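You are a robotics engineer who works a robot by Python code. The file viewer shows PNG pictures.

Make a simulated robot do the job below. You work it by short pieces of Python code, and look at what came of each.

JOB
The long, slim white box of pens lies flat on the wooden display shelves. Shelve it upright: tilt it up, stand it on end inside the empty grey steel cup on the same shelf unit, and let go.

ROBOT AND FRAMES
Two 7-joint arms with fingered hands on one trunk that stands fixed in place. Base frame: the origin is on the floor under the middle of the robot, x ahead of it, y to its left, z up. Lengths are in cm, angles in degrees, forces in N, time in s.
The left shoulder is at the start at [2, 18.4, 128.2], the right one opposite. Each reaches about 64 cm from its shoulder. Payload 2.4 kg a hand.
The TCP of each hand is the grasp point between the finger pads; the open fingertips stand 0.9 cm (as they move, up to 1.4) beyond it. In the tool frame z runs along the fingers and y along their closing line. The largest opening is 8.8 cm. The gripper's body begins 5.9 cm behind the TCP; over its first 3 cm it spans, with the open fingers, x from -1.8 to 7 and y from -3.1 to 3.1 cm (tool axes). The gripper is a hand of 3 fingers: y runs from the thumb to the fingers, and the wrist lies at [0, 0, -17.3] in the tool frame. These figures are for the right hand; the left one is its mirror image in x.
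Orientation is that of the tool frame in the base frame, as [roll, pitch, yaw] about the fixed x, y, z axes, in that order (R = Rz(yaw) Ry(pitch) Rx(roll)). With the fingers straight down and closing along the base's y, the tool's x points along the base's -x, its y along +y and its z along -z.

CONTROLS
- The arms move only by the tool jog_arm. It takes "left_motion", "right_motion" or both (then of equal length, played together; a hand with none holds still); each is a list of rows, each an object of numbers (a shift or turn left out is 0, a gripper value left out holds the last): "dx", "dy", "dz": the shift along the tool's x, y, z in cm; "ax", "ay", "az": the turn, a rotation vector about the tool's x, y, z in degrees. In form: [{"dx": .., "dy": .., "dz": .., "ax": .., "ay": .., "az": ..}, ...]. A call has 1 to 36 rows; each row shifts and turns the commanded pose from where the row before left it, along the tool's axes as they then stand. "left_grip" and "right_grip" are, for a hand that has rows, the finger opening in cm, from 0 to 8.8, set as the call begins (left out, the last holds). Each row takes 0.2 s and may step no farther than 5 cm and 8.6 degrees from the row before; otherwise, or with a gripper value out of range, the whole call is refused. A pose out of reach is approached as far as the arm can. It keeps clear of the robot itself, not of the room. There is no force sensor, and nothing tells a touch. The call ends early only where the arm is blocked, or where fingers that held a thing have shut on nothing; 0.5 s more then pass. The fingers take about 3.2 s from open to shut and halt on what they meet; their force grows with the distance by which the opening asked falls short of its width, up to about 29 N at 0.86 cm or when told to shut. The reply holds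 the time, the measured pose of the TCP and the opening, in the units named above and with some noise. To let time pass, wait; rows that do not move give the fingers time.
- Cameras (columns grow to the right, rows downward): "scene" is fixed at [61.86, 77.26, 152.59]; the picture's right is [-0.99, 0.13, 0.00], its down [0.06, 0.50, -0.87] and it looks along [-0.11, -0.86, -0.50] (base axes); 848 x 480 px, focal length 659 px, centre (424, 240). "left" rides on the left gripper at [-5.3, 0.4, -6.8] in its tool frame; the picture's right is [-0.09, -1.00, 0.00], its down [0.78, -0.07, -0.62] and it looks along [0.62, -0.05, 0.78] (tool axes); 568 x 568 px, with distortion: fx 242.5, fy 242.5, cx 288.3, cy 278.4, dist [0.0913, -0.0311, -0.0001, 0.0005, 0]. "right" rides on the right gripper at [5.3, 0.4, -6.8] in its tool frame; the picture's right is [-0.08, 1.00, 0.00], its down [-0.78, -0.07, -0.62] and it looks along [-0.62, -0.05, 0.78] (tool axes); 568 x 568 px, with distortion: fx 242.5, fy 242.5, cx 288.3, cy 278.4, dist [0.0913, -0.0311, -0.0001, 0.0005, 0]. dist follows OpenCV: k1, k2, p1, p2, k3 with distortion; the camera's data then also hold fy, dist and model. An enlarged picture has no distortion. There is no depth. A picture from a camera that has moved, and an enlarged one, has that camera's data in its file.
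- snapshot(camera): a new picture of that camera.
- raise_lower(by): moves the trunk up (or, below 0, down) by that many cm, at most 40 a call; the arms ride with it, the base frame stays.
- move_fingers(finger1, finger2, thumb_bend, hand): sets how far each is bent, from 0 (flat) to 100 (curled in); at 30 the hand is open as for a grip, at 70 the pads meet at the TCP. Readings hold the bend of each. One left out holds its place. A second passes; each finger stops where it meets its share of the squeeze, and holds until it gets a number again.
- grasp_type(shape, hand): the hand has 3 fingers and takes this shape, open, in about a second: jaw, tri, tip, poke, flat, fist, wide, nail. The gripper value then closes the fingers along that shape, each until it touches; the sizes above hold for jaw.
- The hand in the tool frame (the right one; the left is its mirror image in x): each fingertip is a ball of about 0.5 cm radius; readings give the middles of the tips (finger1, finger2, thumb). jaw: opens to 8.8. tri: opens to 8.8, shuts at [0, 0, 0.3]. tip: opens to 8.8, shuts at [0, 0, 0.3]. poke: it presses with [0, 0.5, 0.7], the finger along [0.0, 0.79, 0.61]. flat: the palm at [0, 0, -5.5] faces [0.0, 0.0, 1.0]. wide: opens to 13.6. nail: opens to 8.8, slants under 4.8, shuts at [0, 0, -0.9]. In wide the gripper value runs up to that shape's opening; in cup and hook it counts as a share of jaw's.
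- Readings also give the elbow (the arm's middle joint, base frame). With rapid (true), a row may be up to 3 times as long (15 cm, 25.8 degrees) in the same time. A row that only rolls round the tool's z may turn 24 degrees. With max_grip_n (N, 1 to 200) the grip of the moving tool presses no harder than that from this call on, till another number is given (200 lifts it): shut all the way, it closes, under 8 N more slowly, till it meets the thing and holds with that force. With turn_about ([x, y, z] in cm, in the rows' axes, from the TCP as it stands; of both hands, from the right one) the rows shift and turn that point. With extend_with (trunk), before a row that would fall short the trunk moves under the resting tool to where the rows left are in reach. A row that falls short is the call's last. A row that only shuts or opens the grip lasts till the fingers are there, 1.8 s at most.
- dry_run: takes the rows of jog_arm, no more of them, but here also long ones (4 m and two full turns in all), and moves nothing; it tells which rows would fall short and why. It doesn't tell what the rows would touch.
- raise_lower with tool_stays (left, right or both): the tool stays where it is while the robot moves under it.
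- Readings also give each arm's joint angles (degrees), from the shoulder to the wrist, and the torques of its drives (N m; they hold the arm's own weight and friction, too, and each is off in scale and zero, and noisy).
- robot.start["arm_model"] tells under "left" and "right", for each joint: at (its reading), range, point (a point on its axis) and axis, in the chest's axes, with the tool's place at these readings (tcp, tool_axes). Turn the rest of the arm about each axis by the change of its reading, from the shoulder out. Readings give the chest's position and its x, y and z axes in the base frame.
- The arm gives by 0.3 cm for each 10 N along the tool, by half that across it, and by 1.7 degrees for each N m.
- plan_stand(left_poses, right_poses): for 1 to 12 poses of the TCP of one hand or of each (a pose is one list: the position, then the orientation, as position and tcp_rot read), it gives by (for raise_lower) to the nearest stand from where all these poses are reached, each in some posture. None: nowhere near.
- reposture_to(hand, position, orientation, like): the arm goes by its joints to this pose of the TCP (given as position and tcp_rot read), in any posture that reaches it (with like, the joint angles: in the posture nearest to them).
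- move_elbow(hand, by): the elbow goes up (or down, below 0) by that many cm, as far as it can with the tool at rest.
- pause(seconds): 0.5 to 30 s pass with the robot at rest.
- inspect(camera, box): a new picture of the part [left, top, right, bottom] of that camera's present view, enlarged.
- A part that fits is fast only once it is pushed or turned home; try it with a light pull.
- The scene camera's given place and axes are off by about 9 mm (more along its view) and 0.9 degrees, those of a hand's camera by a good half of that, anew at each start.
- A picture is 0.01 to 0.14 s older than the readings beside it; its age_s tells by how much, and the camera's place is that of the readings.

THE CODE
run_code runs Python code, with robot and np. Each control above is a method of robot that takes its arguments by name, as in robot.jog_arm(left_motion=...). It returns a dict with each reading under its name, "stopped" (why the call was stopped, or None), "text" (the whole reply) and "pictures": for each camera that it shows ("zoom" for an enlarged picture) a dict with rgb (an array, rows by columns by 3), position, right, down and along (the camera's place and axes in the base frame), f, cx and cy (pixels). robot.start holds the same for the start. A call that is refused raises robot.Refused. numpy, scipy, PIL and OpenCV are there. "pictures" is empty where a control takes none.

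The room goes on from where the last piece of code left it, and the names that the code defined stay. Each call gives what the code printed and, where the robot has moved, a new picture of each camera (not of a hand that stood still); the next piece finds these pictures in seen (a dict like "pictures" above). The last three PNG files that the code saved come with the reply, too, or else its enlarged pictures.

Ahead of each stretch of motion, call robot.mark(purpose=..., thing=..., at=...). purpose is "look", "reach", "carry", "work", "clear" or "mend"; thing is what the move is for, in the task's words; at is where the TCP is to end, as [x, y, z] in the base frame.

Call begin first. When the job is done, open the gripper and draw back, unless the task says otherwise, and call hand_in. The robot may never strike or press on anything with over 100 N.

Request:
begin()

```text
The code runs in /workdir/runs/start0.
time: 0.0
left_position: [28.16, 16.39, 143.76]
left_tcp_rot: [180.0, 0.0, 180.0]
left_finger_gap: 8.8
left_shape: jaw
left_bend: [30.0, 30.0, 30.0]
left_fingertips: [[-0.77, 4.95, 0.24], [0.78, 4.9, 0.35], [0.03, -5.08, 0.34]]
left_joint angles: [161.6, 19.6, 46.5, 62.4, 150.3, 115.2, -60.1]
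left_joint torques: [4.17, -0.59, 1.04, -1.56, -0.03, -0.06, 0.04]
left_elbow: [10.81, 24.88, 149.4]
right_position: [26.78, -6.81, 139.53]
right_tcp_rot: [-180.0, 0.0, -180.0]
right_finger_gap: 8.79
right_shape: jaw
right_bend: [30.0, 30.0, 30.0]
right_fingertips: [[0.84, 4.85, 0.38], [-0.72, 4.94, 0.35], [-0.03, -5.03, 0.25]]
right_joint angles: [165.8, 7.6, 43.5, 75.4, -15.3, -98.9, -50.6]
right_joint torques: [4.0, 1.13, 1.01, -1.94, 0.04, 0.03, 0.01]
right_elbow: [9.69, -19.83, 151.12]
trunk travel left (down, up): [-49.5, 33.5]
chest position: [-0.01, -0.07, 128.04]
chest axes: [[1.0, 0.0, -0.0002], [0.0, 1.0, 0.0], [0.0002, 0.0, 1.0]]
at 0 s; pictures: scene, right, left
```

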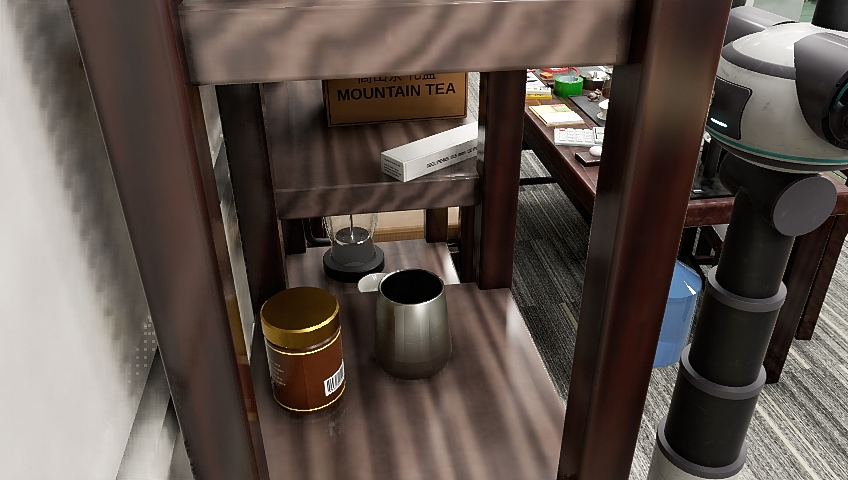

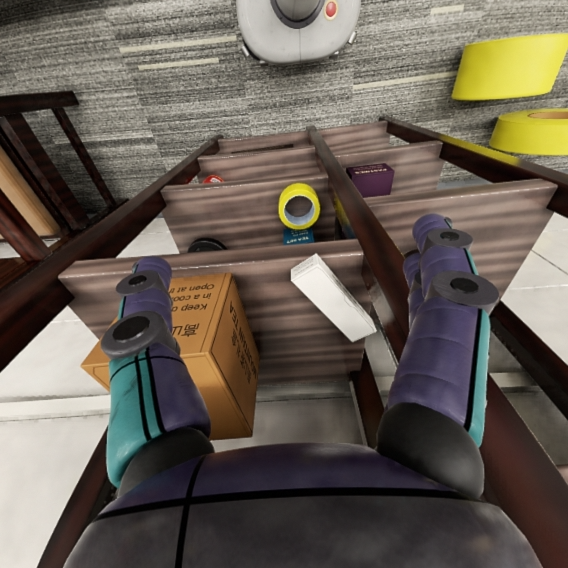

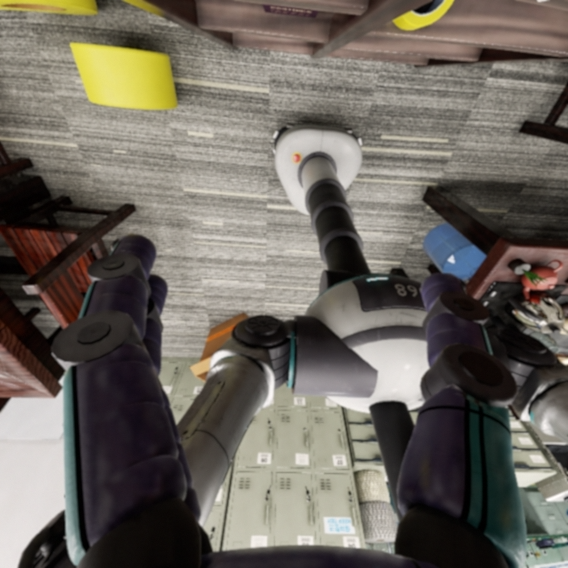

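```python
import numpy as np, json
from PIL import Image
s=robot.start
print(s.keys())
for k,p in s['pictures'].items():
    print(k,{a:b for a,b in p.items() if a!='rgb'})
print(json.dumps(s['arm_model'],indent=0)[:5000])
r=robot.inspect(camera='scene',box=[340,90,560,230]); Image.fromarray(r['pictures']['zoom']['rgb']).save('z1.png'); Z1=r['pictures']['zoom']
print({a:b for a,b in Z1.items() if a!='rgb'},Z1['rgb'].shape)
r=robot.inspect(camera='scene',box=[330,240,520,400]); Image.fromarray(r['pictures']['zoom']['rgb']).save('z2.png'); Z2=r['pictures']['zoom']
r=robot.inspect(camera='right',box=[250,220,410,380]); Image.fromarray(r['pictures']['zoom']['rgb']).save('z3.png'); Z3=r['pictures']['zoom']
print({a:b for a,b in Z3.items() if a!='rgb'},Z3['rgb'].shape)
```

```text
dict_keys(['stopped', 'text', 'time', 'left_position', 'left_tcp_rot', 'left_finger_gap', 'left_shape', 'left_bend', 'left_fingertips', 'left_joint angles', 'left_joint torques', 'left_elbow', 'right_position', 'right_tcp_rot', 'right_finger_gap', 'right_shape', 'right_bend', 'right_fingertips', 'right_joint angles', 'right_joint torques', 'right_elbow', 'trunk travel left (down, up)', 'chest position', 'chest axes', 'pictures', 'arm_model'])
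scene {'position': array([ 61.86,  77.26, 152.59]), 'right': array([-0.992 ,  0.1263,  0.    ]), 'down': array([ 0.0633,  0.4972, -0.8653]), 'along': array([-0.1093, -0.8584, -0.5012]), 'f': 659.4, 'cx': 424.0, 'cy': 240.0, 'age_s': 0.085}
right {'position': array([ 21.24,  -6.15, 146.29]), 'right': array([ 8.350e-02,  9.965e-01, -3.000e-04]), 'down': array([ 0.7802, -0.0652,  0.6221]), 'along': array([ 0.6199, -0.0521, -0.7829]), 'f': 242.5, 'cx': 288.3, 'cy': 278.4, 'fy': 242.5, 'dist': array([ 0.0913, -0.0311, -0.0001,  0.0005,  0.    ]), 'model': 'radial', 'age_s': 0.027}
left {'position': array([ 33.67,  16.7 , 150.61]), 'right': array([ 0.0857, -0.9963,  0.    ]), 'down': array([-0.7808, -0.0671,  0.6211]), 'along': array([-0.6188, -0.0533, -0.7837]), 'f': 242.5, 'cx': 288.3, 'cy': 278.4, 'fy': 242.5, 'dist': array([ 0.0913, -0.0311, -0.0001,  0.0005,  0.    ]), 'model': 'radial', 'age_s': 0.054}
{
"left": {
"at": [
161.59,
19.6,
46.52,
62.43,
150.31,
115.16,
-60.11
],
"range": [
[
-66.0,
170.0
],
[
-23.0,
147.0
],
[
-147.0,
147.0
],
[
2.0,
144.0
],
[
-164.0,
164.0
],
[
-115.0,
115.0
],
[
-172.0,
172.0
]
],
"point": [
[
1.98,
12.31,
0.02
],
[
1.98,
18.43,
0.02
],
[
4.11,
20.83,
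6.44
],
[
11.0,
24.66,
21.44
],
[
16.35,
23.08,
26.51
],
[
28.13,
16.32,
32.91
],
[
28.13,
16.32,
27.41
]
],
"axis": [
[
0.0,
-1.0,
0.0
],
[
-0.9489,
0.0,
0.3156
],
[
-0.2973,
-0.3355,
-0.8939
],
[
0.6157,
0.6482,
-0.448
],
[
-0.7845,
0.4507,
-0.426
],
[
0.4981,
0.8671,
0.0001
],
[
-0.0008,
0.0004,
1.0
]
],
"slides": [
false,
false,
false,
false,
false,
false,
false
],
"tcp": [
28.14,
16.31,
15.6
],
"tool_axes": [
[
-1.0,
-0.0003,
-0.0008
],
[
-0.0003,
1.0,
-0.0004
],
[
0.0008,
-0.0004,
-1.0
]
]
},
"right": {
"at": [
165.84,
7.56,
43.53,
75.38,
-15.33,
-98.95,
-50.61
],
"range": [
[
-66.0,
170.0
],
[
-23.0,
147.0
],
[
-147.0,
147.0
],
[
2.0,
144.0
],
[
-164.0,
164.0
],
[
-115.0,
115.0
],
[
-172.0,
172.0
]
],
"point": [
[
1.98,
-12.32,
0.02
],
[
1.98,
-18.44,
0.02
],
[
3.71,
-19.38,
6.92
],
[
9.67,
-19.79,
22.78
],
[
15.2,
-16.15,
26.38
],
[
26.65,
-6.73,
28.73
],
[
26.65,
-6.73,
23.23
]
],
"axis": [
[
0.0,
-1.0,
0.0
],
[
0.9697,
0.0,
-0.2444
],
[
0.2423,
-0.1316,
0.9612
],
[
-0.6445,
0.7187,
0.2608
],
[
0.7629,
0.6274,
0.1562
],
[
0.6352,
-0.7724,
0.0003
],
[
0.0007,
0.0001,
-1.0
]
],
"slides": [
false,
false,
false,
false,
false,
false,
false
],
"tcp": [
26.66,
-6.72,
11.42
],
"tool_axes": [
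[
-1.0,
-0.0008,
-0.0007
],
[
-0.0008,
1.0,
0.0001
],
[
0.0007,
0.0001,
-1.0
]
]
}
}
{'position': array([ 61.86,  77.26, 152.59]), 'right': array([-0.992 ,  0.1263,  0.    ]), 'down': array([ 0.0633,  0.4972, -0.8653]), 'along': array([-0.1093, -0.8584, -0.5012]), 'f': 2260.8, 'cx': 334.9, 'cy': 514.3, 'age_s': 0.085} (480, 848, 3)
{'position': array([ 21.24,  -6.15, 146.29]), 'right': array([ 8.350e-02,  9.965e-01, -3.000e-04]), 'down': array([ 0.7802, -0.0652,  0.6221]), 'along': array([ 0.6199, -0.0521, -0.7829]), 'f': 871.6, 'cx': 138.4, 'cy': 208.5, 'age_s': 0.027} (568, 568, 3)
at 0 s; pictures: z1.png, z2.png, z3.png
```

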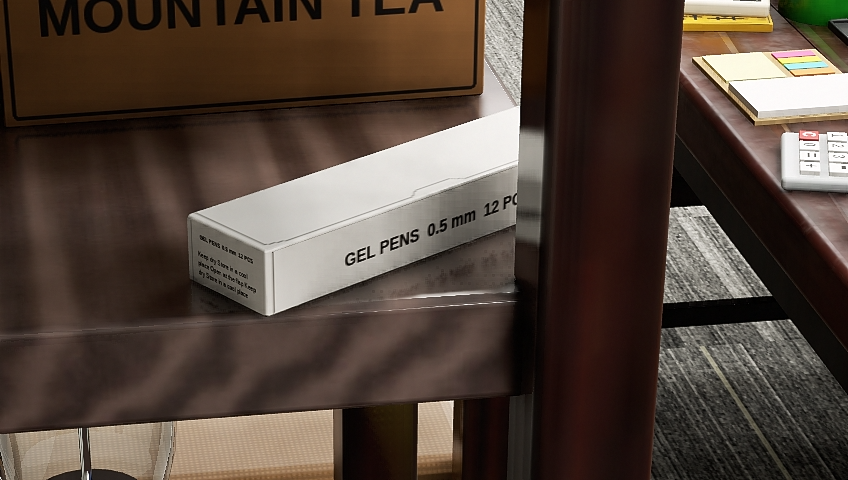

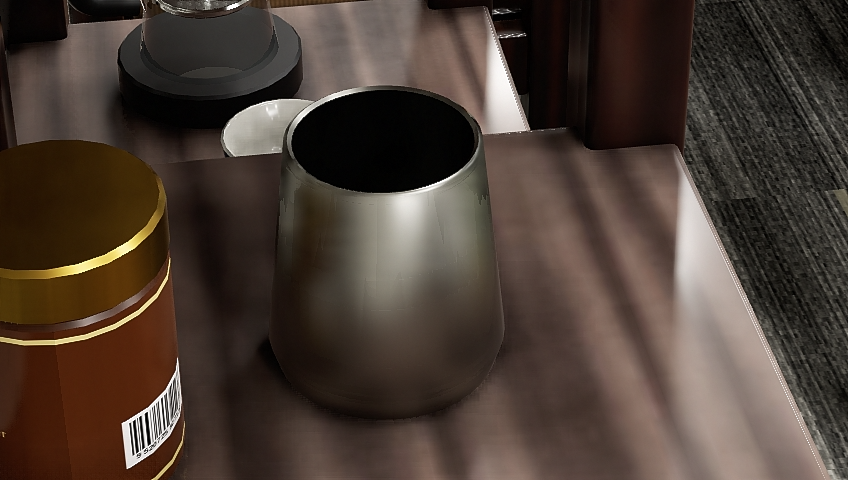

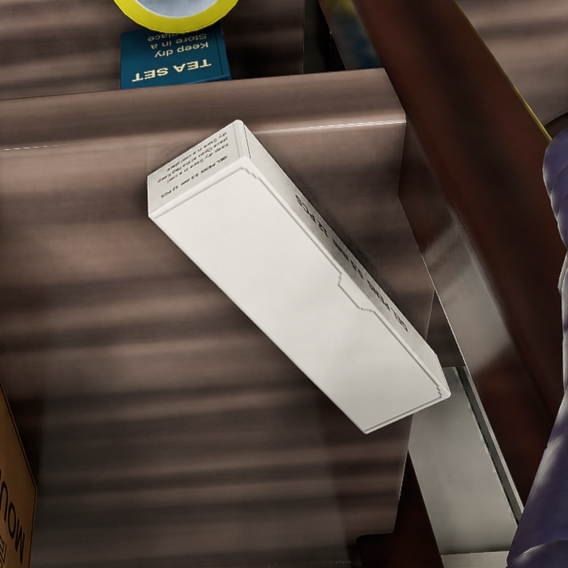

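```python
import cv2
from scipy.spatial.transform import Rotation as Rot
np.set_printoptions(precision=2,suppress=True,linewidth=150)
def ray(p,u,v):
    if 'dist' in p and p.get('dist') is not None:
        K=np.array([[p['f'],0,p['cx']],[0,p.get('fy',p['f']),p['cy']],[0,0,1]])
        x,y=cv2.undistortPointsIter(np.array([[[u,v]]],float),K,np.array(p['dist']),None,None,(3,100,1e-9))[0,0]
    else:
        x=(u-p['cx'])/p['f']; y=(v-p['cy'])/p['f']
    d=np.array(p['right'])*x+np.array(p['down'])*y+np.array(p['along'])
    return np.array(p['position'],float),d/np.linalg.norm(d)
def proj(p,X):
    X=np.atleast_2d(X)-np.array(p['position'])
    c=np.stack([X@p['right'],X@p['down'],X@p['along']],1)
    x=c[:,0]/c[:,2]; y=c[:,1]/c[:,2]
    if 'dist' in p:
        k1,k2,p1,p2,k3=p['dist']; r2=x*x+y*y; f=1+k1*r2+k2*r2**2+k3*r2**3
        x,y=x*f+2*p1*x*y+p2*(r2+2*x*x), y*f+p1*(r2+2*y*y)+2*p2*x*y
    return np.stack([x*p['f']+p['cx'],y*p['f']+p['cy']],1)
def tri(*rays):
    A=np.zeros((3,3));b=np.zeros(3)
    for o,d in rays:
        M=np.eye(3)-np.outer(d,d);A+=M;b+=M@o
    X=np.linalg.solve(A,b)
    return X,[round(float(np.linalg.norm(np.cross(X-o,d))),2) for o,d in rays]
def onz(p,u,v,z,ax=2):
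    o,d=ray(p,u,v); return o+d*(z-o[ax])/d[ax]
def zoom(cam,box,name=None):
    z=robot.inspect(camera=cam,box=box)['pictures']['zoom']
    if name: Image.fromarray(z['rgb']).save(name)
    return z
print(tri(ray(Z1,189,214),ray(Z3,365,433)))
print(tri(ray(Z1,270,248),ray(Z3,451,396)))
S0=s['pictures']['scene'];R0=s['pictures']['right'];L0=s['pictures']['left']
Image.fromarray(R0['rgb'][::-1,::-1]).resize((1136,1136),Image.LANCZOS).save('r0.png')
Z4=zoom('right',[330,130,568,368],'z4.png')
Z5=zoom('scene',[150,0,660,290],'z5.png')
```

```text
(array([ 57.06,   1.6 , 120.64]), [0.71, 0.71])
(array([ 54.46,   5.26, 120.77]), [0.72, 0.72])
at 0 s; pictures: r0.png, z4.png, z5.png
```

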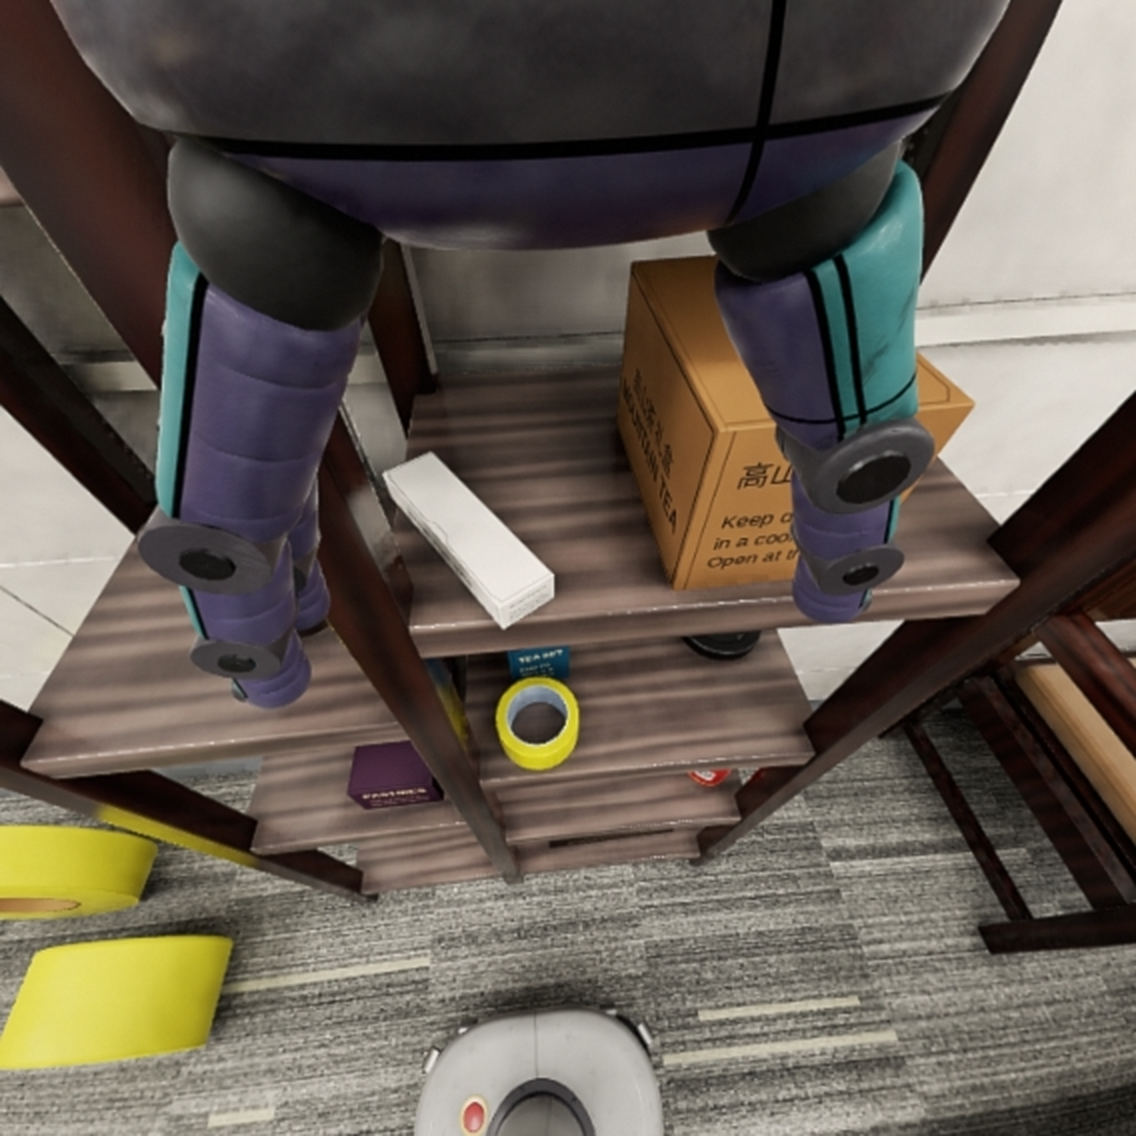

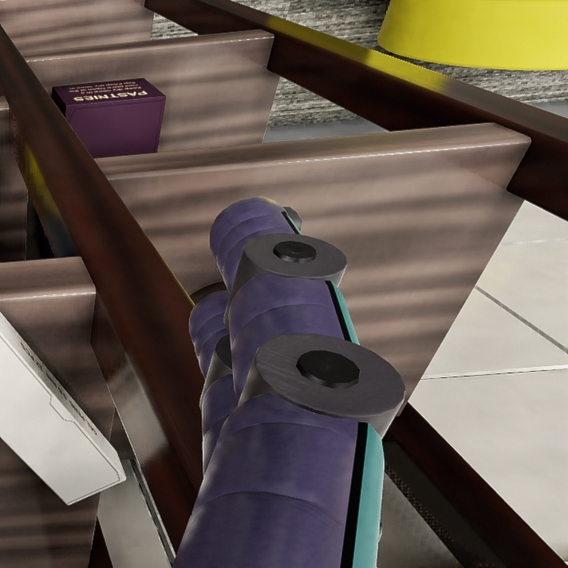

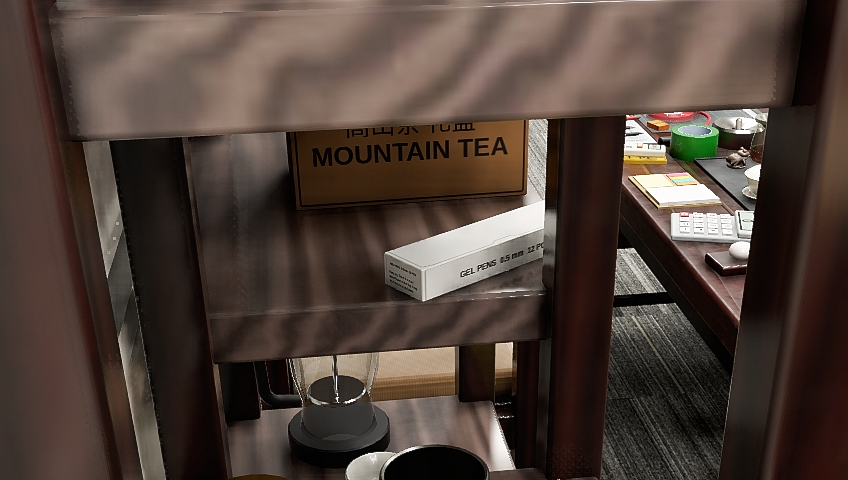

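```python
for z in (120.2,120.7,121.2):
    P=[onz(Z3,*uv,z) for uv in [(149,216),(249,159),(451,396),(365,433)]]
    print(z,np.array(P), [round(np.linalg.norm(P[i]-P[(i+1)%4]),2) for i in range(4)])
Z6=zoom('scene',[440,220,700,480],'z6.png')
Z7=zoom('left',[180,0,480,150],'z7.png')
Z8=zoom('scene',[500,0,848,200],'z8.png')
```

```text
120.2 [[ 42.3   -7.51 120.2 ]
 [ 39.93  -3.66 120.2 ]
 [ 54.1    5.56 120.2 ]
 [ 56.54   1.82 120.2 ]] [np.float64(4.52), np.float64(16.91), np.float64(4.46), np.float64(17.02)]
120.7 [[ 41.9   -7.48 120.7 ]
 [ 39.57  -3.71 120.7 ]
 [ 53.47   5.33 120.7 ]
 [ 55.86   1.66 120.7 ]] [np.float64(4.43), np.float64(16.58), np.float64(4.38), np.float64(16.7)]
121.2 [[ 41.49  -7.46 121.2 ]
 [ 39.21  -3.76 121.2 ]
 [ 52.84   5.11 121.2 ]
 [ 55.19   1.51 121.2 ]] [np.float64(4.35), np.float64(16.26), np.float64(4.29), np.float64(16.37)]
at 0 s; pictures: z6.png, z7.png, z8.png
```

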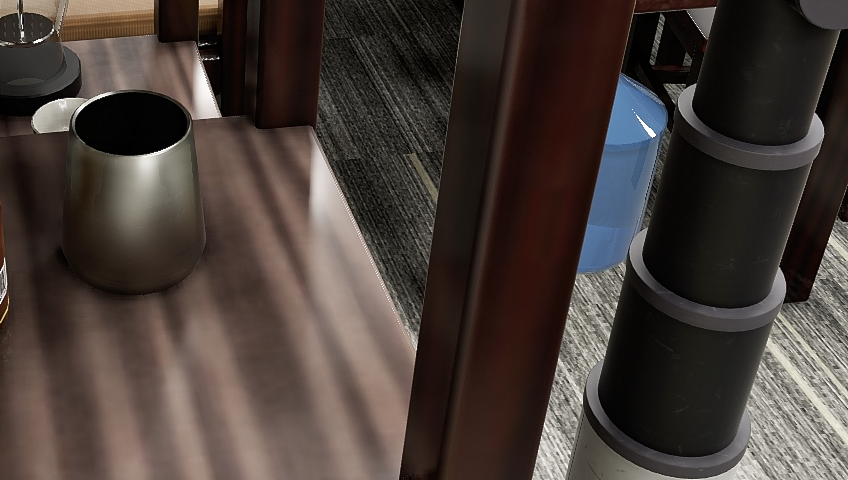

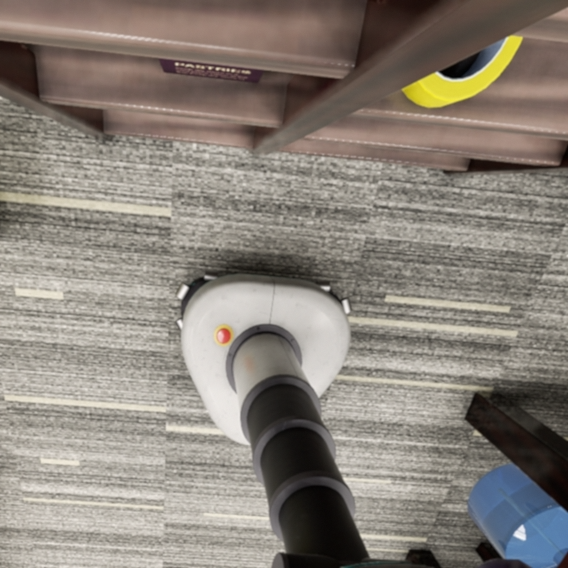

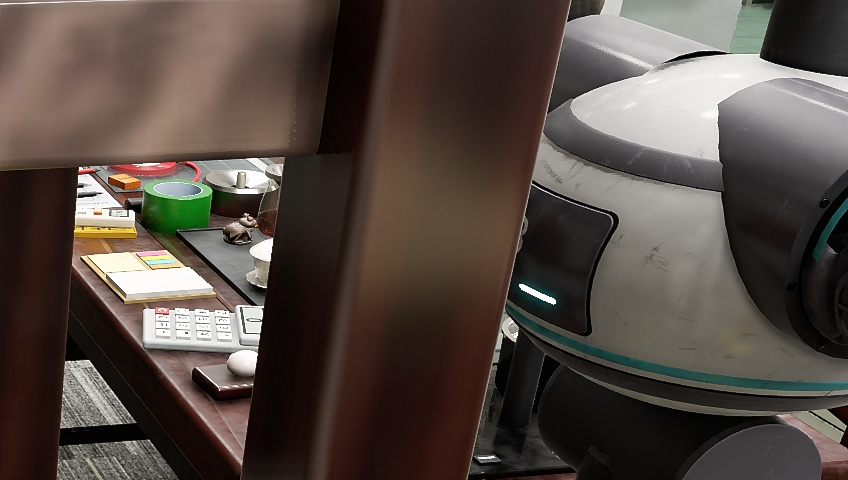

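```python
print('left shelf corner at mid post',tri(ray(Z6,312,126),ray(Z7,354,65)))
print(tri(ray(Z4,105,177),ray(Z7,354,65)),tri(ray(Z4,105,177),ray(Z6,312,126)))
print('mid post foot',onz(Z7,258,152,0),onz(R0,311,127,0))
print('left post foot',onz(Z7,100,139,0),onz(R0,380,118,0))
print('right post foot',onz(Z7,445,171,0),onz(R0,221,135,0))
for z in (102,103,104,105,106):
    print(z,'scene',onz(Z6,312,126,z),onz(Z6,414,345,z),onz(Z6,256,128,z),onz(Z6,245,115,z),'R',onz(Z4,105,177,z),onz(Z4,531,137,z),onz(Z4,506,187,z),'L',onz(Z7,354,65,z),onz(Z7,0,23,z))
for z in (117,117.5,118):
    print(z,'R',onz(Z3,240,120,z),onz(Z3,148,176,z),onz(Z3,405,121,z),onz(Z3,0,149,z),'S',onz(Z1,191,281,z),onz(Z1,270,316,z),onz(Z1,515,293,z))
```

```text
left shelf corner at mid post (array([ 41.35,   7.17, 103.36]), [0.24, 0.24])
(array([ 41.06,   7.1 , 101.3 ]), [0.45, 0.45]) (array([ 40.72,   6.61, 102.7 ]), [0.71, 0.71])
mid post foot [41.45  5.38  0.  ] [40.74  3.66  0.  ]
left post foot [40.56 42.52  0.  ] [40.39 37.45  0.  ]
right post foot [ 41.89 -40.07   0.  ] [ 40.52 -42.49   0.  ]
102 scene [ 40.98   5.06 102.  ] [ 40.45  27.69 102.  ] [ 45.12   4.8  102.  ] [ 45.59   3.01 102.  ] R [ 40.33   7.07 102.  ] [ 39.86  38.15 102.  ] [ 43.76  38.38 102.  ] L [ 41.35   7.01 102.  ] [ 41.23  31.48 102.  ]
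103 scene [ 41.39   6.49 103.  ] [ 40.88  28.67 103.  ] [ 45.45   6.23 103.  ] [ 45.92   4.48 103.  ] R [ 39.9    6.77 103.  ] [ 39.44  37.15 103.  ] [ 43.25  37.38 103.  ] L [ 41.19   7.21 103.  ] [ 41.08  31.18 103.  ]
104 scene [ 41.8    7.92 104.  ] [ 41.3   29.65 104.  ] [ 45.78   7.66 104.  ] [ 46.24   5.94 104.  ] R [ 39.47   6.47 104.  ] [ 39.02  36.15 104.  ] [ 42.75  36.37 104.  ] L [ 41.03   7.41 104.  ] [ 40.92  30.88 104.  ]
105 scene [ 42.22   9.34 105.  ] [ 41.72  30.63 105.  ] [ 46.11   9.09 105.  ] [ 46.56   7.41 105.  ] R [ 39.04   6.18 105.  ] [ 38.6   35.15 105.  ] [ 42.24  35.37 105.  ] L [ 40.87   7.61 105.  ] [ 40.77  30.57 105.  ]
106 scene [ 42.63  10.77 106.  ] [ 42.15  31.61 106.  ] [ 46.44  10.53 106.  ] [ 46.88   8.88 106.  ] R [ 38.61   5.88 106.  ] [ 38.18  34.15 106.  ] [ 41.73  34.36 106.  ] L [ 40.72   7.81 106.  ] [ 40.61  30.27 106.  ]
117 R [ 40.29  -3.7  117.  ] [ 42.74  -7.56 117.  ] [ 40.89   2.83 117.  ] [ 40.88 -13.46 117.  ] S [ 57.31  -2.04 117.  ] [ 54.63   1.47 117.  ] [ 45.24   0.61 117.  ]
117.5 R [ 39.97  -3.75 117.5 ] [ 42.37  -7.53 117.5 ] [ 40.55   2.68 117.5 ] [ 40.54 -13.33 117.5 ] S [ 57.37  -0.92 117.5 ] [ 54.73   2.54 117.5 ] [ 45.47   1.69 117.5 ]
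118 R [ 39.64  -3.79 118.  ] [ 42.01  -7.51 118.  ] [ 40.22   2.52 118.  ] [ 40.21 -13.21 118.  ] S [ 57.44   0.19 118.  ] [ 54.84   3.6  118.  ] [ 45.71   2.76 118.  ]
at 0 s; pictures: none, as the robot has not moved
```

```python
for y in (39,40,41,42,43,44):
    print(y,'under',onz(Z8,317,155,y,1),onz(Z5,72,140,y,1),'top',onz(Z5,62,14,y,1),'post outer',onz(Z8,543,135,y,1),onz(Z8,375,150,y,1))
for z in (103,):
    print('cup base near',onz(Z2,388,418,z))
    print('jar base near',onz(S0,309,412,z))
for z in (111,112,113,114):
    P=np.array([onz(Z2,*uv,z) for uv in [(285,140),(483,138),(384,86),(384,196)]])
    print(z,P.mean(0),np.linalg.norm(P[0]-P[1]),np.linalg.norm(P[2]-P[3]))
for uv in [(563,468),(560,460),(567,480),(35,567),(100,450),(0,330),(60,275)]:
    print(uv,onz(R0,*uv,40.7,0),onz(R0,*uv,67,0))
Z9=zoom('right',[430,380,568,568],'z9.png')
Z10=zoom('right',[0,250,200,568],'z10.png')
Z11=zoom('scene',[360,255,470,320],'z11.png')
```

```text
39 under [ 44.53  39.   141.7 ] [ 70.27  39.   141.44] top [ 69.88  39.   145.59] post outer [ 38.51  39.   142.01] [ 43.    39.   141.77]
40 under [ 44.98  40.   141.98] [ 70.05  40.   141.73] top [ 69.67  40.   145.77] post outer [ 39.12  40.   142.28] [ 43.49  40.   142.05]
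41 under [ 45.43  41.   142.27] [ 69.83  41.   142.02] top [ 69.46  41.   145.95] post outer [ 39.73  41.   142.56] [ 43.98  41.   142.34]
42 under [ 45.89  42.   142.55] [ 69.61  42.   142.31] top [ 69.25  42.   146.14] post outer [ 40.34  42.   142.84] [ 44.48  42.   142.62]
43 under [ 46.34  43.   142.84] [ 69.39  43.   142.6 ] top [ 69.04  43.   146.32] post outer [ 40.95  43.   143.11] [ 44.97  43.   142.9 ]
44 under [ 46.79  44.   143.12] [ 69.17  44.   142.9 ] top [ 68.83  44.   146.5 ] post outer [ 41.56  44.   143.39] [ 45.46  44.   143.19]
cup base near [ 56.11  22.49 103.  ]
jar base near [ 67.33  26.04 103.  ]
111 [ 55.47  16.13 111.  ] 7.4061807898771645 7.313541429412928
112 [ 55.62  17.6  112.  ] 7.228104791082331 7.137692873764625
113 [ 55.78  19.07 113.  ] 7.050028792287492 6.961844318116328
114 [ 55.93  20.54 114.  ] 6.87195279349266 6.785995762468017
(563, 468) [ 40.7    8.4  141.32] [ 67.    28.07 134.6 ]
(560, 460) [ 40.7    8.54 140.91] [ 67.    28.39 133.65]
(567, 480) [ 40.7    8.18 141.9 ] [ 67.    27.55 135.97]
(35, 567) [ 40.7  -21.5  145.29] [ 67.   -42.24 143.94]
(100, 450) [ 40.7  -21.05 139.68] [ 67.   -41.18 130.75]
(0, 330) [ 40.7  -39.74 127.53] [ 67.   -85.14 102.17]
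(60, 275) [ 40.7  -40.47 117.51] [ 67.   -86.85  78.62]
at 0 s; pictures: z9.png, z10.png, z11.png
```

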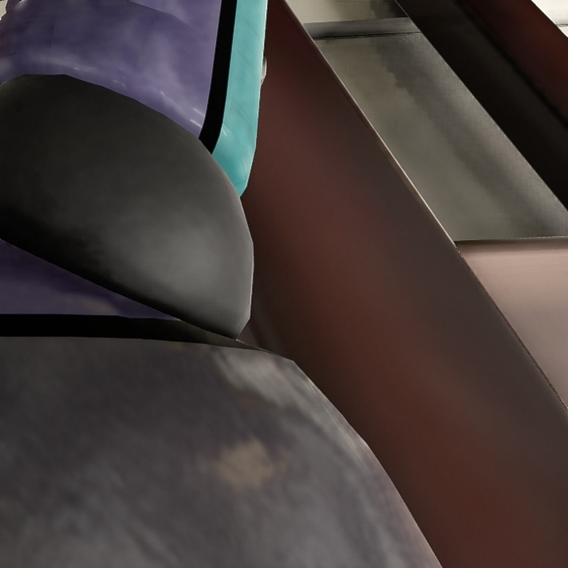

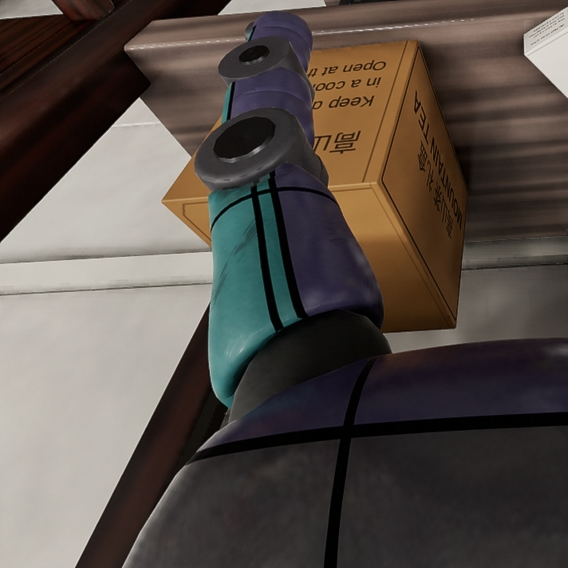

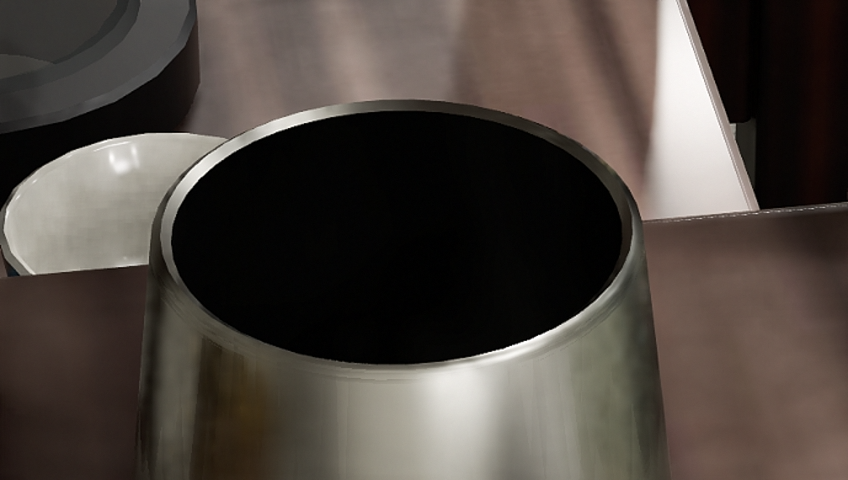

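```python
from scipy.optimize import least_squares
AM=s['arm_model']
def fk(side,q,chest=np.array([0,0,128.1]),full=False):
    m=AM[side]; R=np.eye(3); t=np.zeros(3); pts=[]
    for i in range(7):
        p=np.array(m['point'][i]); a=np.array(m['axis'][i]); a=a/np.linalg.norm(a)
        pts.append(R@p+t+chest)
        Ri=Rot.from_rotvec(a*np.radians(q[i]-m['at'][i])).as_matrix()
        t=R@(p-Ri@p)+t; R=R@Ri
    T=R@np.array(m['tool_axes']).T
    P=R@np.array(m['tcp'])+t+chest
    return (P,T,np.array(pts)) if full else (P,T)
def ik(side,P,T,q0,cz=128.1,w=0.002):
    rg=np.array(AM[side]['range']); q0=np.clip(q0,rg[:,0]+1e-3,rg[:,1]-1e-3)
    def f(q):
        p,t=fk(side,q,np.array([0,0,cz]))
        return np.r_[p-P,20*Rot.from_matrix(t@T.T).as_rotvec(),w*(q-q0)]
    r=least_squares(f,q0,bounds=(rg[:,0],rg[:,1]),max_nfev=80)
    return r.x,np.linalg.norm(r.fun[:6])
Zv=np.array([0,0,1.])
def Tdir(head,pitch,camtop):
    a=np.array([np.cos(np.radians(head)),np.sin(np.radians(head)),0]); th=np.radians(pitch)
    z=np.cos(th)*a-np.sin(th)*Zv; x=np.sin(th)*a+np.cos(th)*Zv
    if camtop: x=-x
    return np.stack([x,np.cross(z,x),z],1)
def rpy(T): return Rot.from_matrix(T).as_euler('xyz',degrees=True)
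def Tof(r): return Rot.from_euler('xyz',r,degrees=True).as_matrix()
rng=np.random.default_rng(0)
rg=np.array(AM['left']['range'])
def sols(P,T,cz,n=14):
    out=[]
    for i in range(n):
        q,e=ik('left',P,T,rng.uniform(rg[:,0],rg[:,1]),cz,w=0.0003)
        if e<0.1: out.append(q)
    return sorted(out,key=lambda q:q[2])
for th in (65,):
  for cz in (128.1,138):
    print('grasp',th,cz)
    for q in sols(np.array([43.8,-3.6,119]),Tdir(33,th,False),cz):
        print(q.round(0),fk('left',q,np.array([0,0,cz]),True)[2][3])
print('place')
for q in sols(np.array([55.7,18.8,127]),Tdir(0,25,True),128.1):
    print(q.round(0),fk('left',q,np.array([0,0,128.1]),True)[2][3])
print(robot.plan_stand(left_poses=[[43.8,-3.6,119,*rpy(Tdir(33,65,False))],[55.7,18.8,127,*rpy(Tdir(0,25,True))],[55.7,18.8,116.5,*rpy(Tdir(0,25,True))]])['text'])
```

```text
grasp 65 128.1
[120. -23.  41.  44. -51. -74.  -5.] [ 21.48   7.49 137.01]
[114. -19.  57.  44. -70. -81.  -1.] [ 22.61   8.74 135.84]
[111. -17.  65.  44. -79. -84.  -0.] [ 23.08   9.2  135.08]
[ 83. -21. 132.  44.  24. 110. 167.] [ 23.67   8.04 127.33]
[ 81. -23. 139.  44.  16. 111. 164.] [ 23.37   7.48 126.77]
grasp 65 138
[106. -23.  40.  47. -64. -65.   5.] [ 23.07   7.53 141.96]
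[106. -23.  41.  47. -64. -65.   5.] [ 23.11   7.6  141.91]
[ 98. -17.  61.  47. -88. -75.   8.] [ 24.17   9.32 139.86]
[  97.  -16.   63.   47.   90.   76. -172.] [ 24.26   9.49 139.65]
[  97.  -16.   63.   47.   90.   76. -172.] [ 24.26   9.49 139.65]
[  97.  -16.   63.   47.   90.   76. -172.] [ 24.26   9.5  139.63]
[  97.  -16.   63.   47.   90.   76. -172.] [ 24.26   9.5  139.63]
[  97.  -16.   63.   47.   90.   76. -172.] [ 24.27   9.51 139.61]
[  89.  -14.   82.   47. -111.  -85.    6.] [ 24.59  10.24 137.07]
[ 70. -18. 123.  47.  23. 100. 172.] [ 23.19   9.01 131.67]
place
[ -59.  147. -127.   80.   55.   36.  -14.] [ 20.94  29.71 137.73]
[ -64.  145. -118.   80. -127.  -40.  161.] [ 21.16  30.45 136.27]
[137.   7.   8.  80.  33.  10.  48.] [ 20.03  20.92 143.84]
[137.  10.  11.  80.  43.  11.  35.] [ 20.05  21.89 143.62]
[ 133.   20.   26.   80. -124.  -20. -172.] [ 20.26  25.4  142.13]
[ 113.   37.   68.   80. -128.  -43.  158.] [ 21.34  30.86 135.16]
[ 96.  39.  95.  80.  44.  53. -35.] [ 22.09  31.42 130.59]
[  92.   38.  102.   80. -138.  -56.  142.] [ 22.3   31.27 129.23]
[ 86.  37. 111.  80.  39.  59. -42.] [ 22.55  30.92 127.79]
[ 81.  35. 120.  80.  36.  62. -47.] [ 22.81  30.32 126.19]
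by: None
at 0 s; pictures: scene
```

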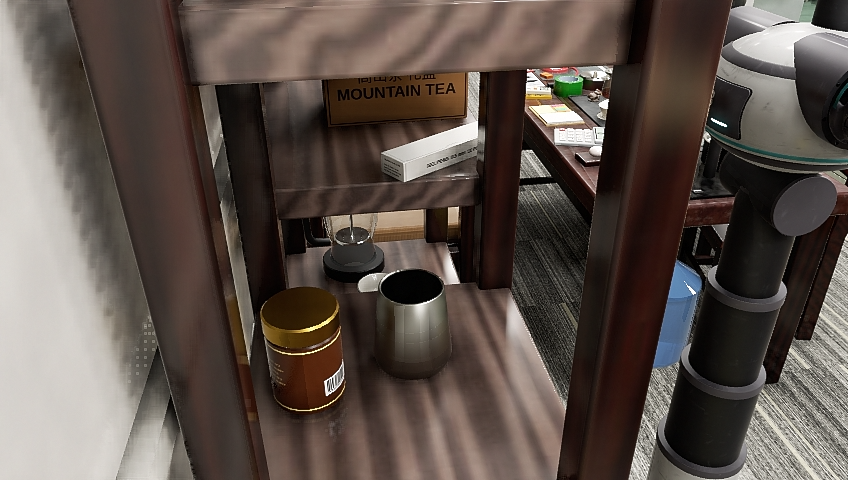

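```python
G=np.array([43.8,-3.6,119])
for nm,pose in [('A65',[*G,*rpy(Tdir(33,65,False))]),('A55',[*G,*rpy(Tdir(33,55,False))]),('A75',[*G,*rpy(Tdir(33,75,False))]),('B65',[*G,*rpy(Tdir(33,65,True))]),('B55',[*G,*rpy(Tdir(33,55,True))]),('PA',[55.7,18.8,127,*rpy(Tdir(0,25,True))]),('PAlow',[55.7,18.8,116.5,*rpy(Tdir(0,25,True))]),('PB',[55.7,18.8,127,*rpy(Tdir(0,25,False))])]:
    print(nm,robot.plan_stand(left_poses=[[float(v) for v in pose]])['text'])
def ik3(P,T,j3,q0,cz,side='left'):
    def f(v):
        q=np.r_[v[:2],j3,v[2:]]
        p,t=fk(side,q,np.array([0,0,cz]))
        return np.r_[p-P,20*Rot.from_matrix(t@T.T).as_rotvec()]
    r=least_squares(f,np.r_[q0[:2],q0[3:]],max_nfev=50)
    return np.r_[r.x[:2],j3,r.x[2:]],np.linalg.norm(r.fun)
for th in (55,65,75):
    for cz in (128,136,144,150):
        for j3 in (45,65,85):
            q,e=ik3(G,Tdir(33,th,False),j3,np.array([97,-16,63,47,90,76,-172.]),cz)
            print(th,cz,q.round(0),round(e,2))
```

```text
A65 by: None
A55 by: 0.0
A75 by: None
B65 by: None
B55 by: 0.0
PA by: 0.0
PAlow by: 0.0
PB by: 0.0
55 128 [ 121.  -23.   45.   52.  115.   73. -174.] 0.0
55 128 [ 112.  -17.   65.   52.   91.   84. -171.] 0.0
55 128 [ 101.  -14.   85.   52.   69.   96. -173.] 0.0
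55 136 [ 109.  -23.   45.   54.  102.   69. -164.] 0.0
55 136 [  99.  -16.   65.   54.   79.   81. -164.] 0.0
55 136 [  88.  -14.   85.   54.   57.   92. -169.] 0.0
55 144 [  91.  -24.   45.   44.   88.   67. -162.] 0.0
55 144 [  83.  -19.   65.   44.   66.   76. -164.] 0.0
55 144 [  74.  -17.   85.   44.   45.   84. -169.] 0.0
55 150 [  69.  -32.   45.   13.   80.   63. -174.] 0.13
55 150 [  67.  -31.   65.   13.   59.   66. -175.] 0.13
55 150 [  64.  -30.   85.   13.   39.   68. -177.] 0.13
65 128 [ 119.  -22.   45.   44.  124.   76. -184.] 0.0
65 128 [ 111.  -17.   65.   44.  101.   84. -180.] 0.0
65 128 [ 103.  -15.   85.   44.   79.   94. -180.] 0.0
65 136 [ 108.  -21.   45.   48.  113.   68. -175.] 0.0
65 136 [ 100.  -16.   65.   48.   90.   78. -173.] 0.0
65 136 [  90.  -13.   85.   48.   69.   88. -175.] 0.0
65 144 [  91.  -23.   45.   39.  101.   65. -173.] 0.0
65 144 [  85.  -19.   65.   39.   79.   73. -173.] 0.0
65 144 [  77.  -17.   85.   39.   58.   81. -176.] 0.0
65 150 [  72.  -29.   45.   13.   95.   62. -183.] 0.36
65 150 [  70.  -28.   65.   13.   74.   65. -183.] 0.36
65 150 [  67.  -28.   85.   13.   53.   67. -185.] 0.36
75 128 [ 113.  -23.   45.   28.  132.   83. -195.] 0.0
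75 128 [ 108.  -20.   65.   28.  111.   88. -192.] 0.0
75 128 [ 103.  -19.   85.   28.   89.   94. -191.] 0.0
75 136 [ 105.  -21.   45.   37.  124.   72. -187.] 0.0
75 136 [  98.  -17.   65.   37.  102.   79. -184.] 0.0
75 136 [  91.  -15.   85.   37.   80.   87. -184.] 0.0
75 144 [  88.  -24.   45.   26.  115.   68. -188.] 0.0
75 144 [  84.  -21.   65.   26.   93.   73. -187.] 0.0
75 144 [  79.  -20.   85.   26.   71.   78. -188.] 0.0
75 150 [  74.  -27.   45.   13.  108.   63. -192.] 0.91
75 150 [  72.  -25.   65.   13.   87.   65. -192.] 0.91
75 150 [  70.  -25.   85.   13.   67.   68. -192.] 0.91
at 0 s; pictures: scene
```

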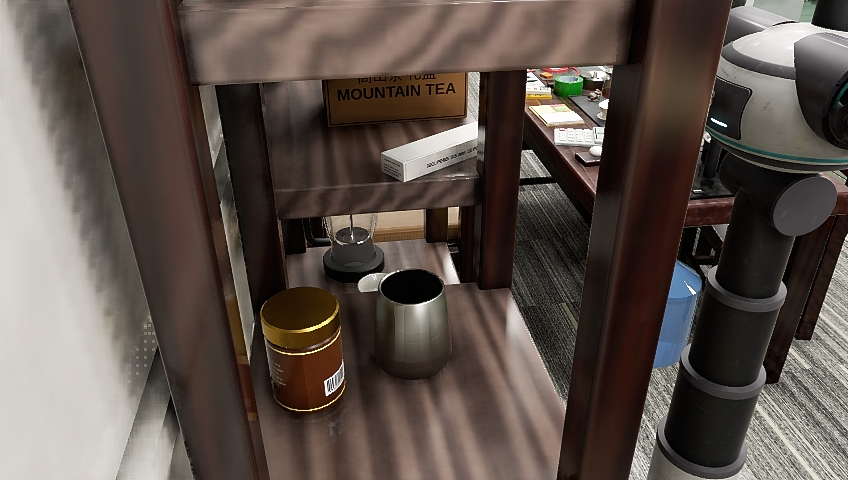

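```python
from scipy.interpolate import PchipInterpolator, CubicSpline
from scipy.spatial.transform import RotationSpline, Slerp
def rows_of(poses):
    rows=[]
    for (P0,T0),(P1,T1) in zip(poses[:-1],poses[1:]):
        d=T0.T@(P1-P0); a=np.degrees(Rot.from_matrix(T0.T@T1).as_rotvec())
        rows.append(dict(zip(['dx','dy','dz','ax','ay','az'],[float(v) for v in np.r_[d,a]])))
    return rows
def spline(wps,ts,n,ease=True):
    ts=np.array(ts,float); ts=ts/ts[-1]
    ps=PchipInterpolator(ts,np.array([w[0] for w in wps]))
    Rs=Rot.from_matrix(np.array([w[1] for w in wps]))
    rs=RotationSpline(ts,Rs) if len(wps)>2 else Slerp(ts,Rs)
    u=np.linspace(0,1,n+1)
    if ease: u=0.4*u+0.6*(3*u**2-2*u**3)
    u=np.clip(u,0,1)
    return [(ps(t),rs(t).as_matrix()) for t in u]
def Th(head,pitch,roll=0):
    return Tdir(head,pitch,True)@Rot.from_euler('z',roll,degrees=True).as_matrix()
A=lambda *v: np.array(v,float)
L=(np.array(s['left_position']),Tof(s['left_tcp_rot'])); Rr=(np.array(s['right_position']),Tof(s['right_tcp_rot']))
th=57
app=spline([L,(A(33,2,136),Th(15,68)),(A(39.5,-6.3,127),Th(33,th))],[0,1,1.8],6)+[(G,Th(33,th)),(G+A(-0.5,-0.5,3),Th(30,th))]
Rp=(A(23,-31,139.5),Th(25,90))
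rp=spline([Rr,Rp],[0,1],3)
def dry(lp,rp):
    rp=rp+[rp[-1]]*(len(lp)-len(rp))
    r=robot.dry_run(left_motion=rows_of(lp),right_motion=rows_of(rp)); return r
for sign in (1,-1):
    car=spline([app[-1],(A(35,-4,124),Th(5,th)),(A(27,0,125),Th(0,th+5,sign*20)),(A(29,10,126),Th(0,55,sign*100)),(A(36,18,126.5),Th(0,38,sign*165)),(A(46,18.8,126.5),Th(0,33,sign*180))],[0,1,2,3.5,5,6],20)
    lp=app+car[1:]+[(A(55.7,18.8,126.5),Th(0,33,180)),(A(55.7,18.8,116),Th(0,33,180))]
    r=dry(lp,rp); print(sign,len(lp),r['text']); print(r.keys())
```

```text
1 31 right hand would fall short: row 3, 4, 5, 6, 7, 8, 9, 10, 11, 12, 13, 14, 15, 16, 17, 18, 19, 20, 21, 22, 23, 24, 25, 26, 27, 28, 29, 30 (row 3: joint 1, 6 at its end (1 is at the shoulder); short by 6.0 cm and 6.0 degrees; another posture of the arm reaches the last pose; with extend_with the robot looks for a place from which the rows are in reach)
left fingertips at the last pose, as now bent (base frame): [[55.5, 13.8, 115.2], [56.4, 13.8, 116.5], [56.0, 23.7, 115.9]]
right fingertips at the last pose, as now bent (base frame): [[20.1, -26.8, 139.2], [21.6, -26.1, 139.2], [25.0, -35.4, 139.3]]
dict_keys(['stopped', 'text', 'right hand would fall short', 'left fingertips at the last pose, as now bent (base frame)', 'right fingertips at the last pose, as now bent (base frame)', 'pictures'])
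-1 31 right hand would fall short: row 3, 4, 5, 6, 7, 8, 9, 10, 11, 12, 13, 14, 15, 16, 17, 18, 19, 20, 21, 22, 23, 24, 25, 26, 27, 28, 29, 30 (row 3: joint 1, 6 at its end (1 is at the shoulder); short by 6.0 cm and 6.0 degrees; another posture of the arm reaches the last pose; with extend_with the robot looks for a place from which the rows are in reach)
left fingertips at the last pose, as now bent (base frame): [[55.5, 13.8, 115.2], [56.4, 13.8, 116.5], [56.0, 23.7, 115.9]]
right fingertips at the last pose, as now bent (base frame): [[20.1, -26.8, 139.2], [21.6, -26.1, 139.2], [25.0, -35.4, 139.3]]
dict_keys(['stopped', 'text', 'right hand would fall short', 'left fingertips at the last pose, as now bent (base frame)', 'right fingertips at the last pose, as now bent (base frame)', 'pictures'])
at 0 s; pictures: scene
```

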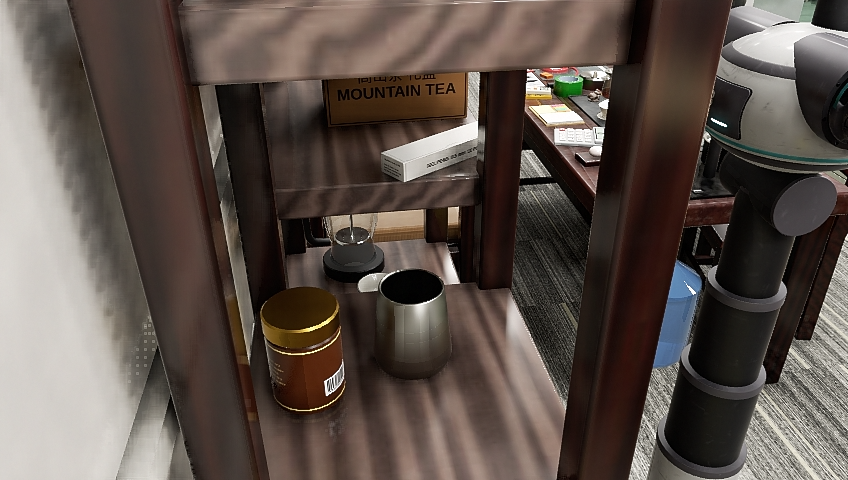

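```python
def grid(lo,hi,st=1.0):
    ax=[np.linspace(l,h,max(2,int((h-l)/st)+1)) for l,h in zip(lo,hi)]
    return np.stack(np.meshgrid(*ax),-1).reshape(-1,3)
def handpts(side='left',w=5.6):
    p=np.vstack([grid([-1.8,-w,-9.1],[1.8,w,0.9]),grid([-1.8,-3.1,-8.9],[7,3.1,-5.9]),grid([-3.5,-4,-12],[7,4,-8.9]),grid([-3.5,-3.5,-20],[3.5,3.5,-12])])
    if side=='left': p[:,0]*=-1
    return p
OB={'midpost':([40.4,2.5,0],[45,7.2,200]),'leftpost':([40,37,0],[45,42,200]),'rshelf':([40.4,-41,113.5],[72,5,117.7]),'lshelf':([40.4,5,99],[72,41,103.2]),'lupper':([40.4,5,141.3],[72,41,146]),'tea':([42,-36,117],[64,-14,133]),'rpost':([40,-45,0],[45,-40,200])}
def clear(poses,pts):
    out={}
    for i,(P,T) in enumerate(poses):
        W=pts@T.T+P
        for k,(lo,hi) in OB.items():
            d=np.linalg.norm(np.maximum(0,np.maximum(np.array(lo)-W,W-np.array(hi))),axis=1).min()
            if k not in out or d<out[k][0]: out[k]=(round(float(d),1),i)
    return out
def lim(rows):
    return max(np.linalg.norm([r['dx'],r['dy'],r['dz']]) for r in rows),max(np.linalg.norm([r['ax'],r['ay'],r['az']]) for r in rows)
Tg=Th(33,th)
PG=G-8.5*Tg[:,2]
print(PG)
n=14
lp=spline([L,(A(32.5,0.5,135.5),Th(17,68)),(PG,Tg)],[0,1.1,1.9],n)
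Rp=(A(29,-31,136.5),Th(52,76))
rp=spline([Rr,Rp],[0,1],10); rp=rp+[rp[-1]]*(n-10)
print(clear(lp,handpts()),clear(rp,handpts('right')))
from scipy.spatial import cKDTree
print([round(cKDTree(handpts()@a[1].T+a[0]).query(handpts('right')@b[1].T+b[0])[0].min(),1) for a,b in zip(lp,rp)])
print(lim(rows_of(lp)),lim(rows_of(rp)))
print(dry(lp+[(G,Tg)],rp)['text'])
```

```text
[ 39.92  -6.12 126.13]
{'midpost': (3.3, 11), 'leftpost': (17.3, 0), 'rshelf': (6.7, 14), 'lshelf': (22.7, 14), 'lupper': (4.5, 6), 'tea': (2.1, 14), 'rpost': (25.4, 14)} {'midpost': (11.4, 0), 'leftpost': (39.9, 0), 'rshelf': (19.2, 14), 'lshelf': (37.9, 0), 'lupper': (13.0, 0), 'tea': (8.0, 14), 'rpost': (8.6, 10)}
[np.float64(12.0), np.float64(12.1), np.float64(12.3), np.float64(12.6), np.float64(13.2), np.float64(14.1), np.float64(15.1), np.float64(16.1), np.float64(16.8), np.float64(17.2), np.float64(16.6), np.float64(14.5), np.float64(13.0), np.float64(11.9), np.float64(11.3)]
(np.float64(2.8260052739669947), np.float64(4.360020016870889)) (np.float64(3.1530108463777924), np.float64(6.919743567057477))
every row is in reach
left fingertips at the last pose, as now bent (base frame): [[41.9, 0.9, 119.2], [40.8, 0.1, 118.4], [46.7, -7.8, 118.8]]
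right fingertips at the last pose, as now bent (base frame): [[24.7, -28.4, 136.0], [25.6, -27.2, 136.4], [32.9, -33.9, 136.3]]
at 0 s; pictures: scene
```

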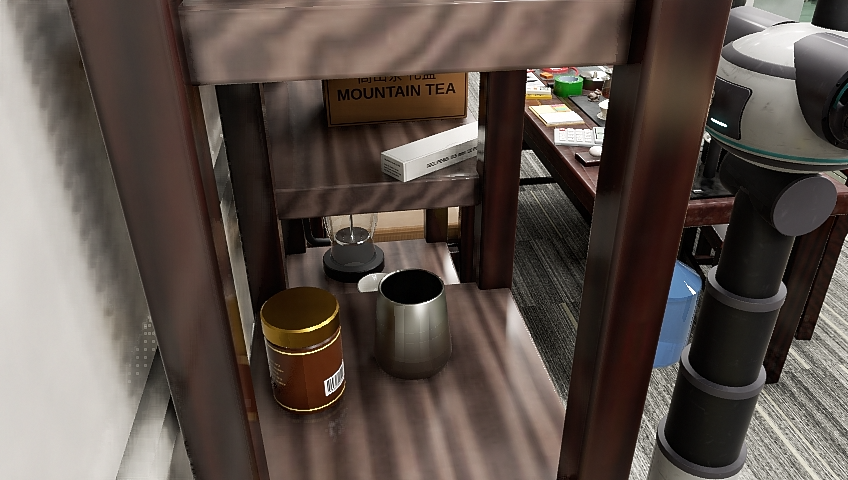

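```python
c=onz(Z10,416,41,117.5); print('tea corner',c,onz(Z10,378,181,c[0],0))
assert c[1]<-14
robot.mark(purpose='reach',thing='white box of pens',at=[float(v) for v in PG])
r=robot.jog_arm(left_motion=rows_of(lp),right_motion=rows_of(rp),left_grip=7.0)
print(r['text']); r1=r
CMD=lp[-1]
```

```text
tea corner [ 42.32 -16.47 117.5 ] [ 42.32 -16.18 131.02]
time: 3.5
left_position: [39.96, -6.28, 126.16]
left_tcp_rot: [-179.9, 33.0, -147.0]
left_finger_gap: 6.89
left_shape: jaw
left_bend: [38.0, 38.0, 39.0]
left_fingertips: [[-0.79, 4.0, 0.3], [0.84, 3.99, 0.31], [0.02, -4.16, 0.28]]
left_joint angles: [128.8, -23.4, 58.5, 48.6, 114.4, 86.7, 4.0]
left_joint torques: [6.48, 3.86, 0.83, -1.57, -0.14, -0.11, 0.04]
left_elbow: [19.15, 7.3, 140.36]
right_position: [28.99, -30.92, 136.61]
right_tcp_rot: [179.7, 14.1, -128.1]
right_finger_gap: 8.79
right_shape: jaw
right_bend: [30.0, 30.0, 30.0]
right_fingertips: [[0.84, 4.85, 0.38], [-0.72, 4.94, 0.35], [-0.03, -5.03, 0.25]]
right_joint angles: [163.2, 57.7, 47.9, 80.8, -51.2, -107.2, -121.5]
right_joint torques: [3.56, -4.17, 2.41, -0.68, 0.04, 0.09, 0.02]
right_elbow: [7.81, -37.57, 141.66]
left joints allow a turn about the tool's z of: [170.0, -160.0]
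right joints allow a turn about the tool's z of: [290.0, -50.0]
trunk travel left (down, up): [-49.5, 33.5]
chest position: [-0.01, -0.08, 128.05]
chest axes: [[1.0, 0.0, -0.0001], [0.0, 1.0, 0.0001], [0.0001, -0.0001, 1.0]]
at 3 s; pictures: scene, right, left
```

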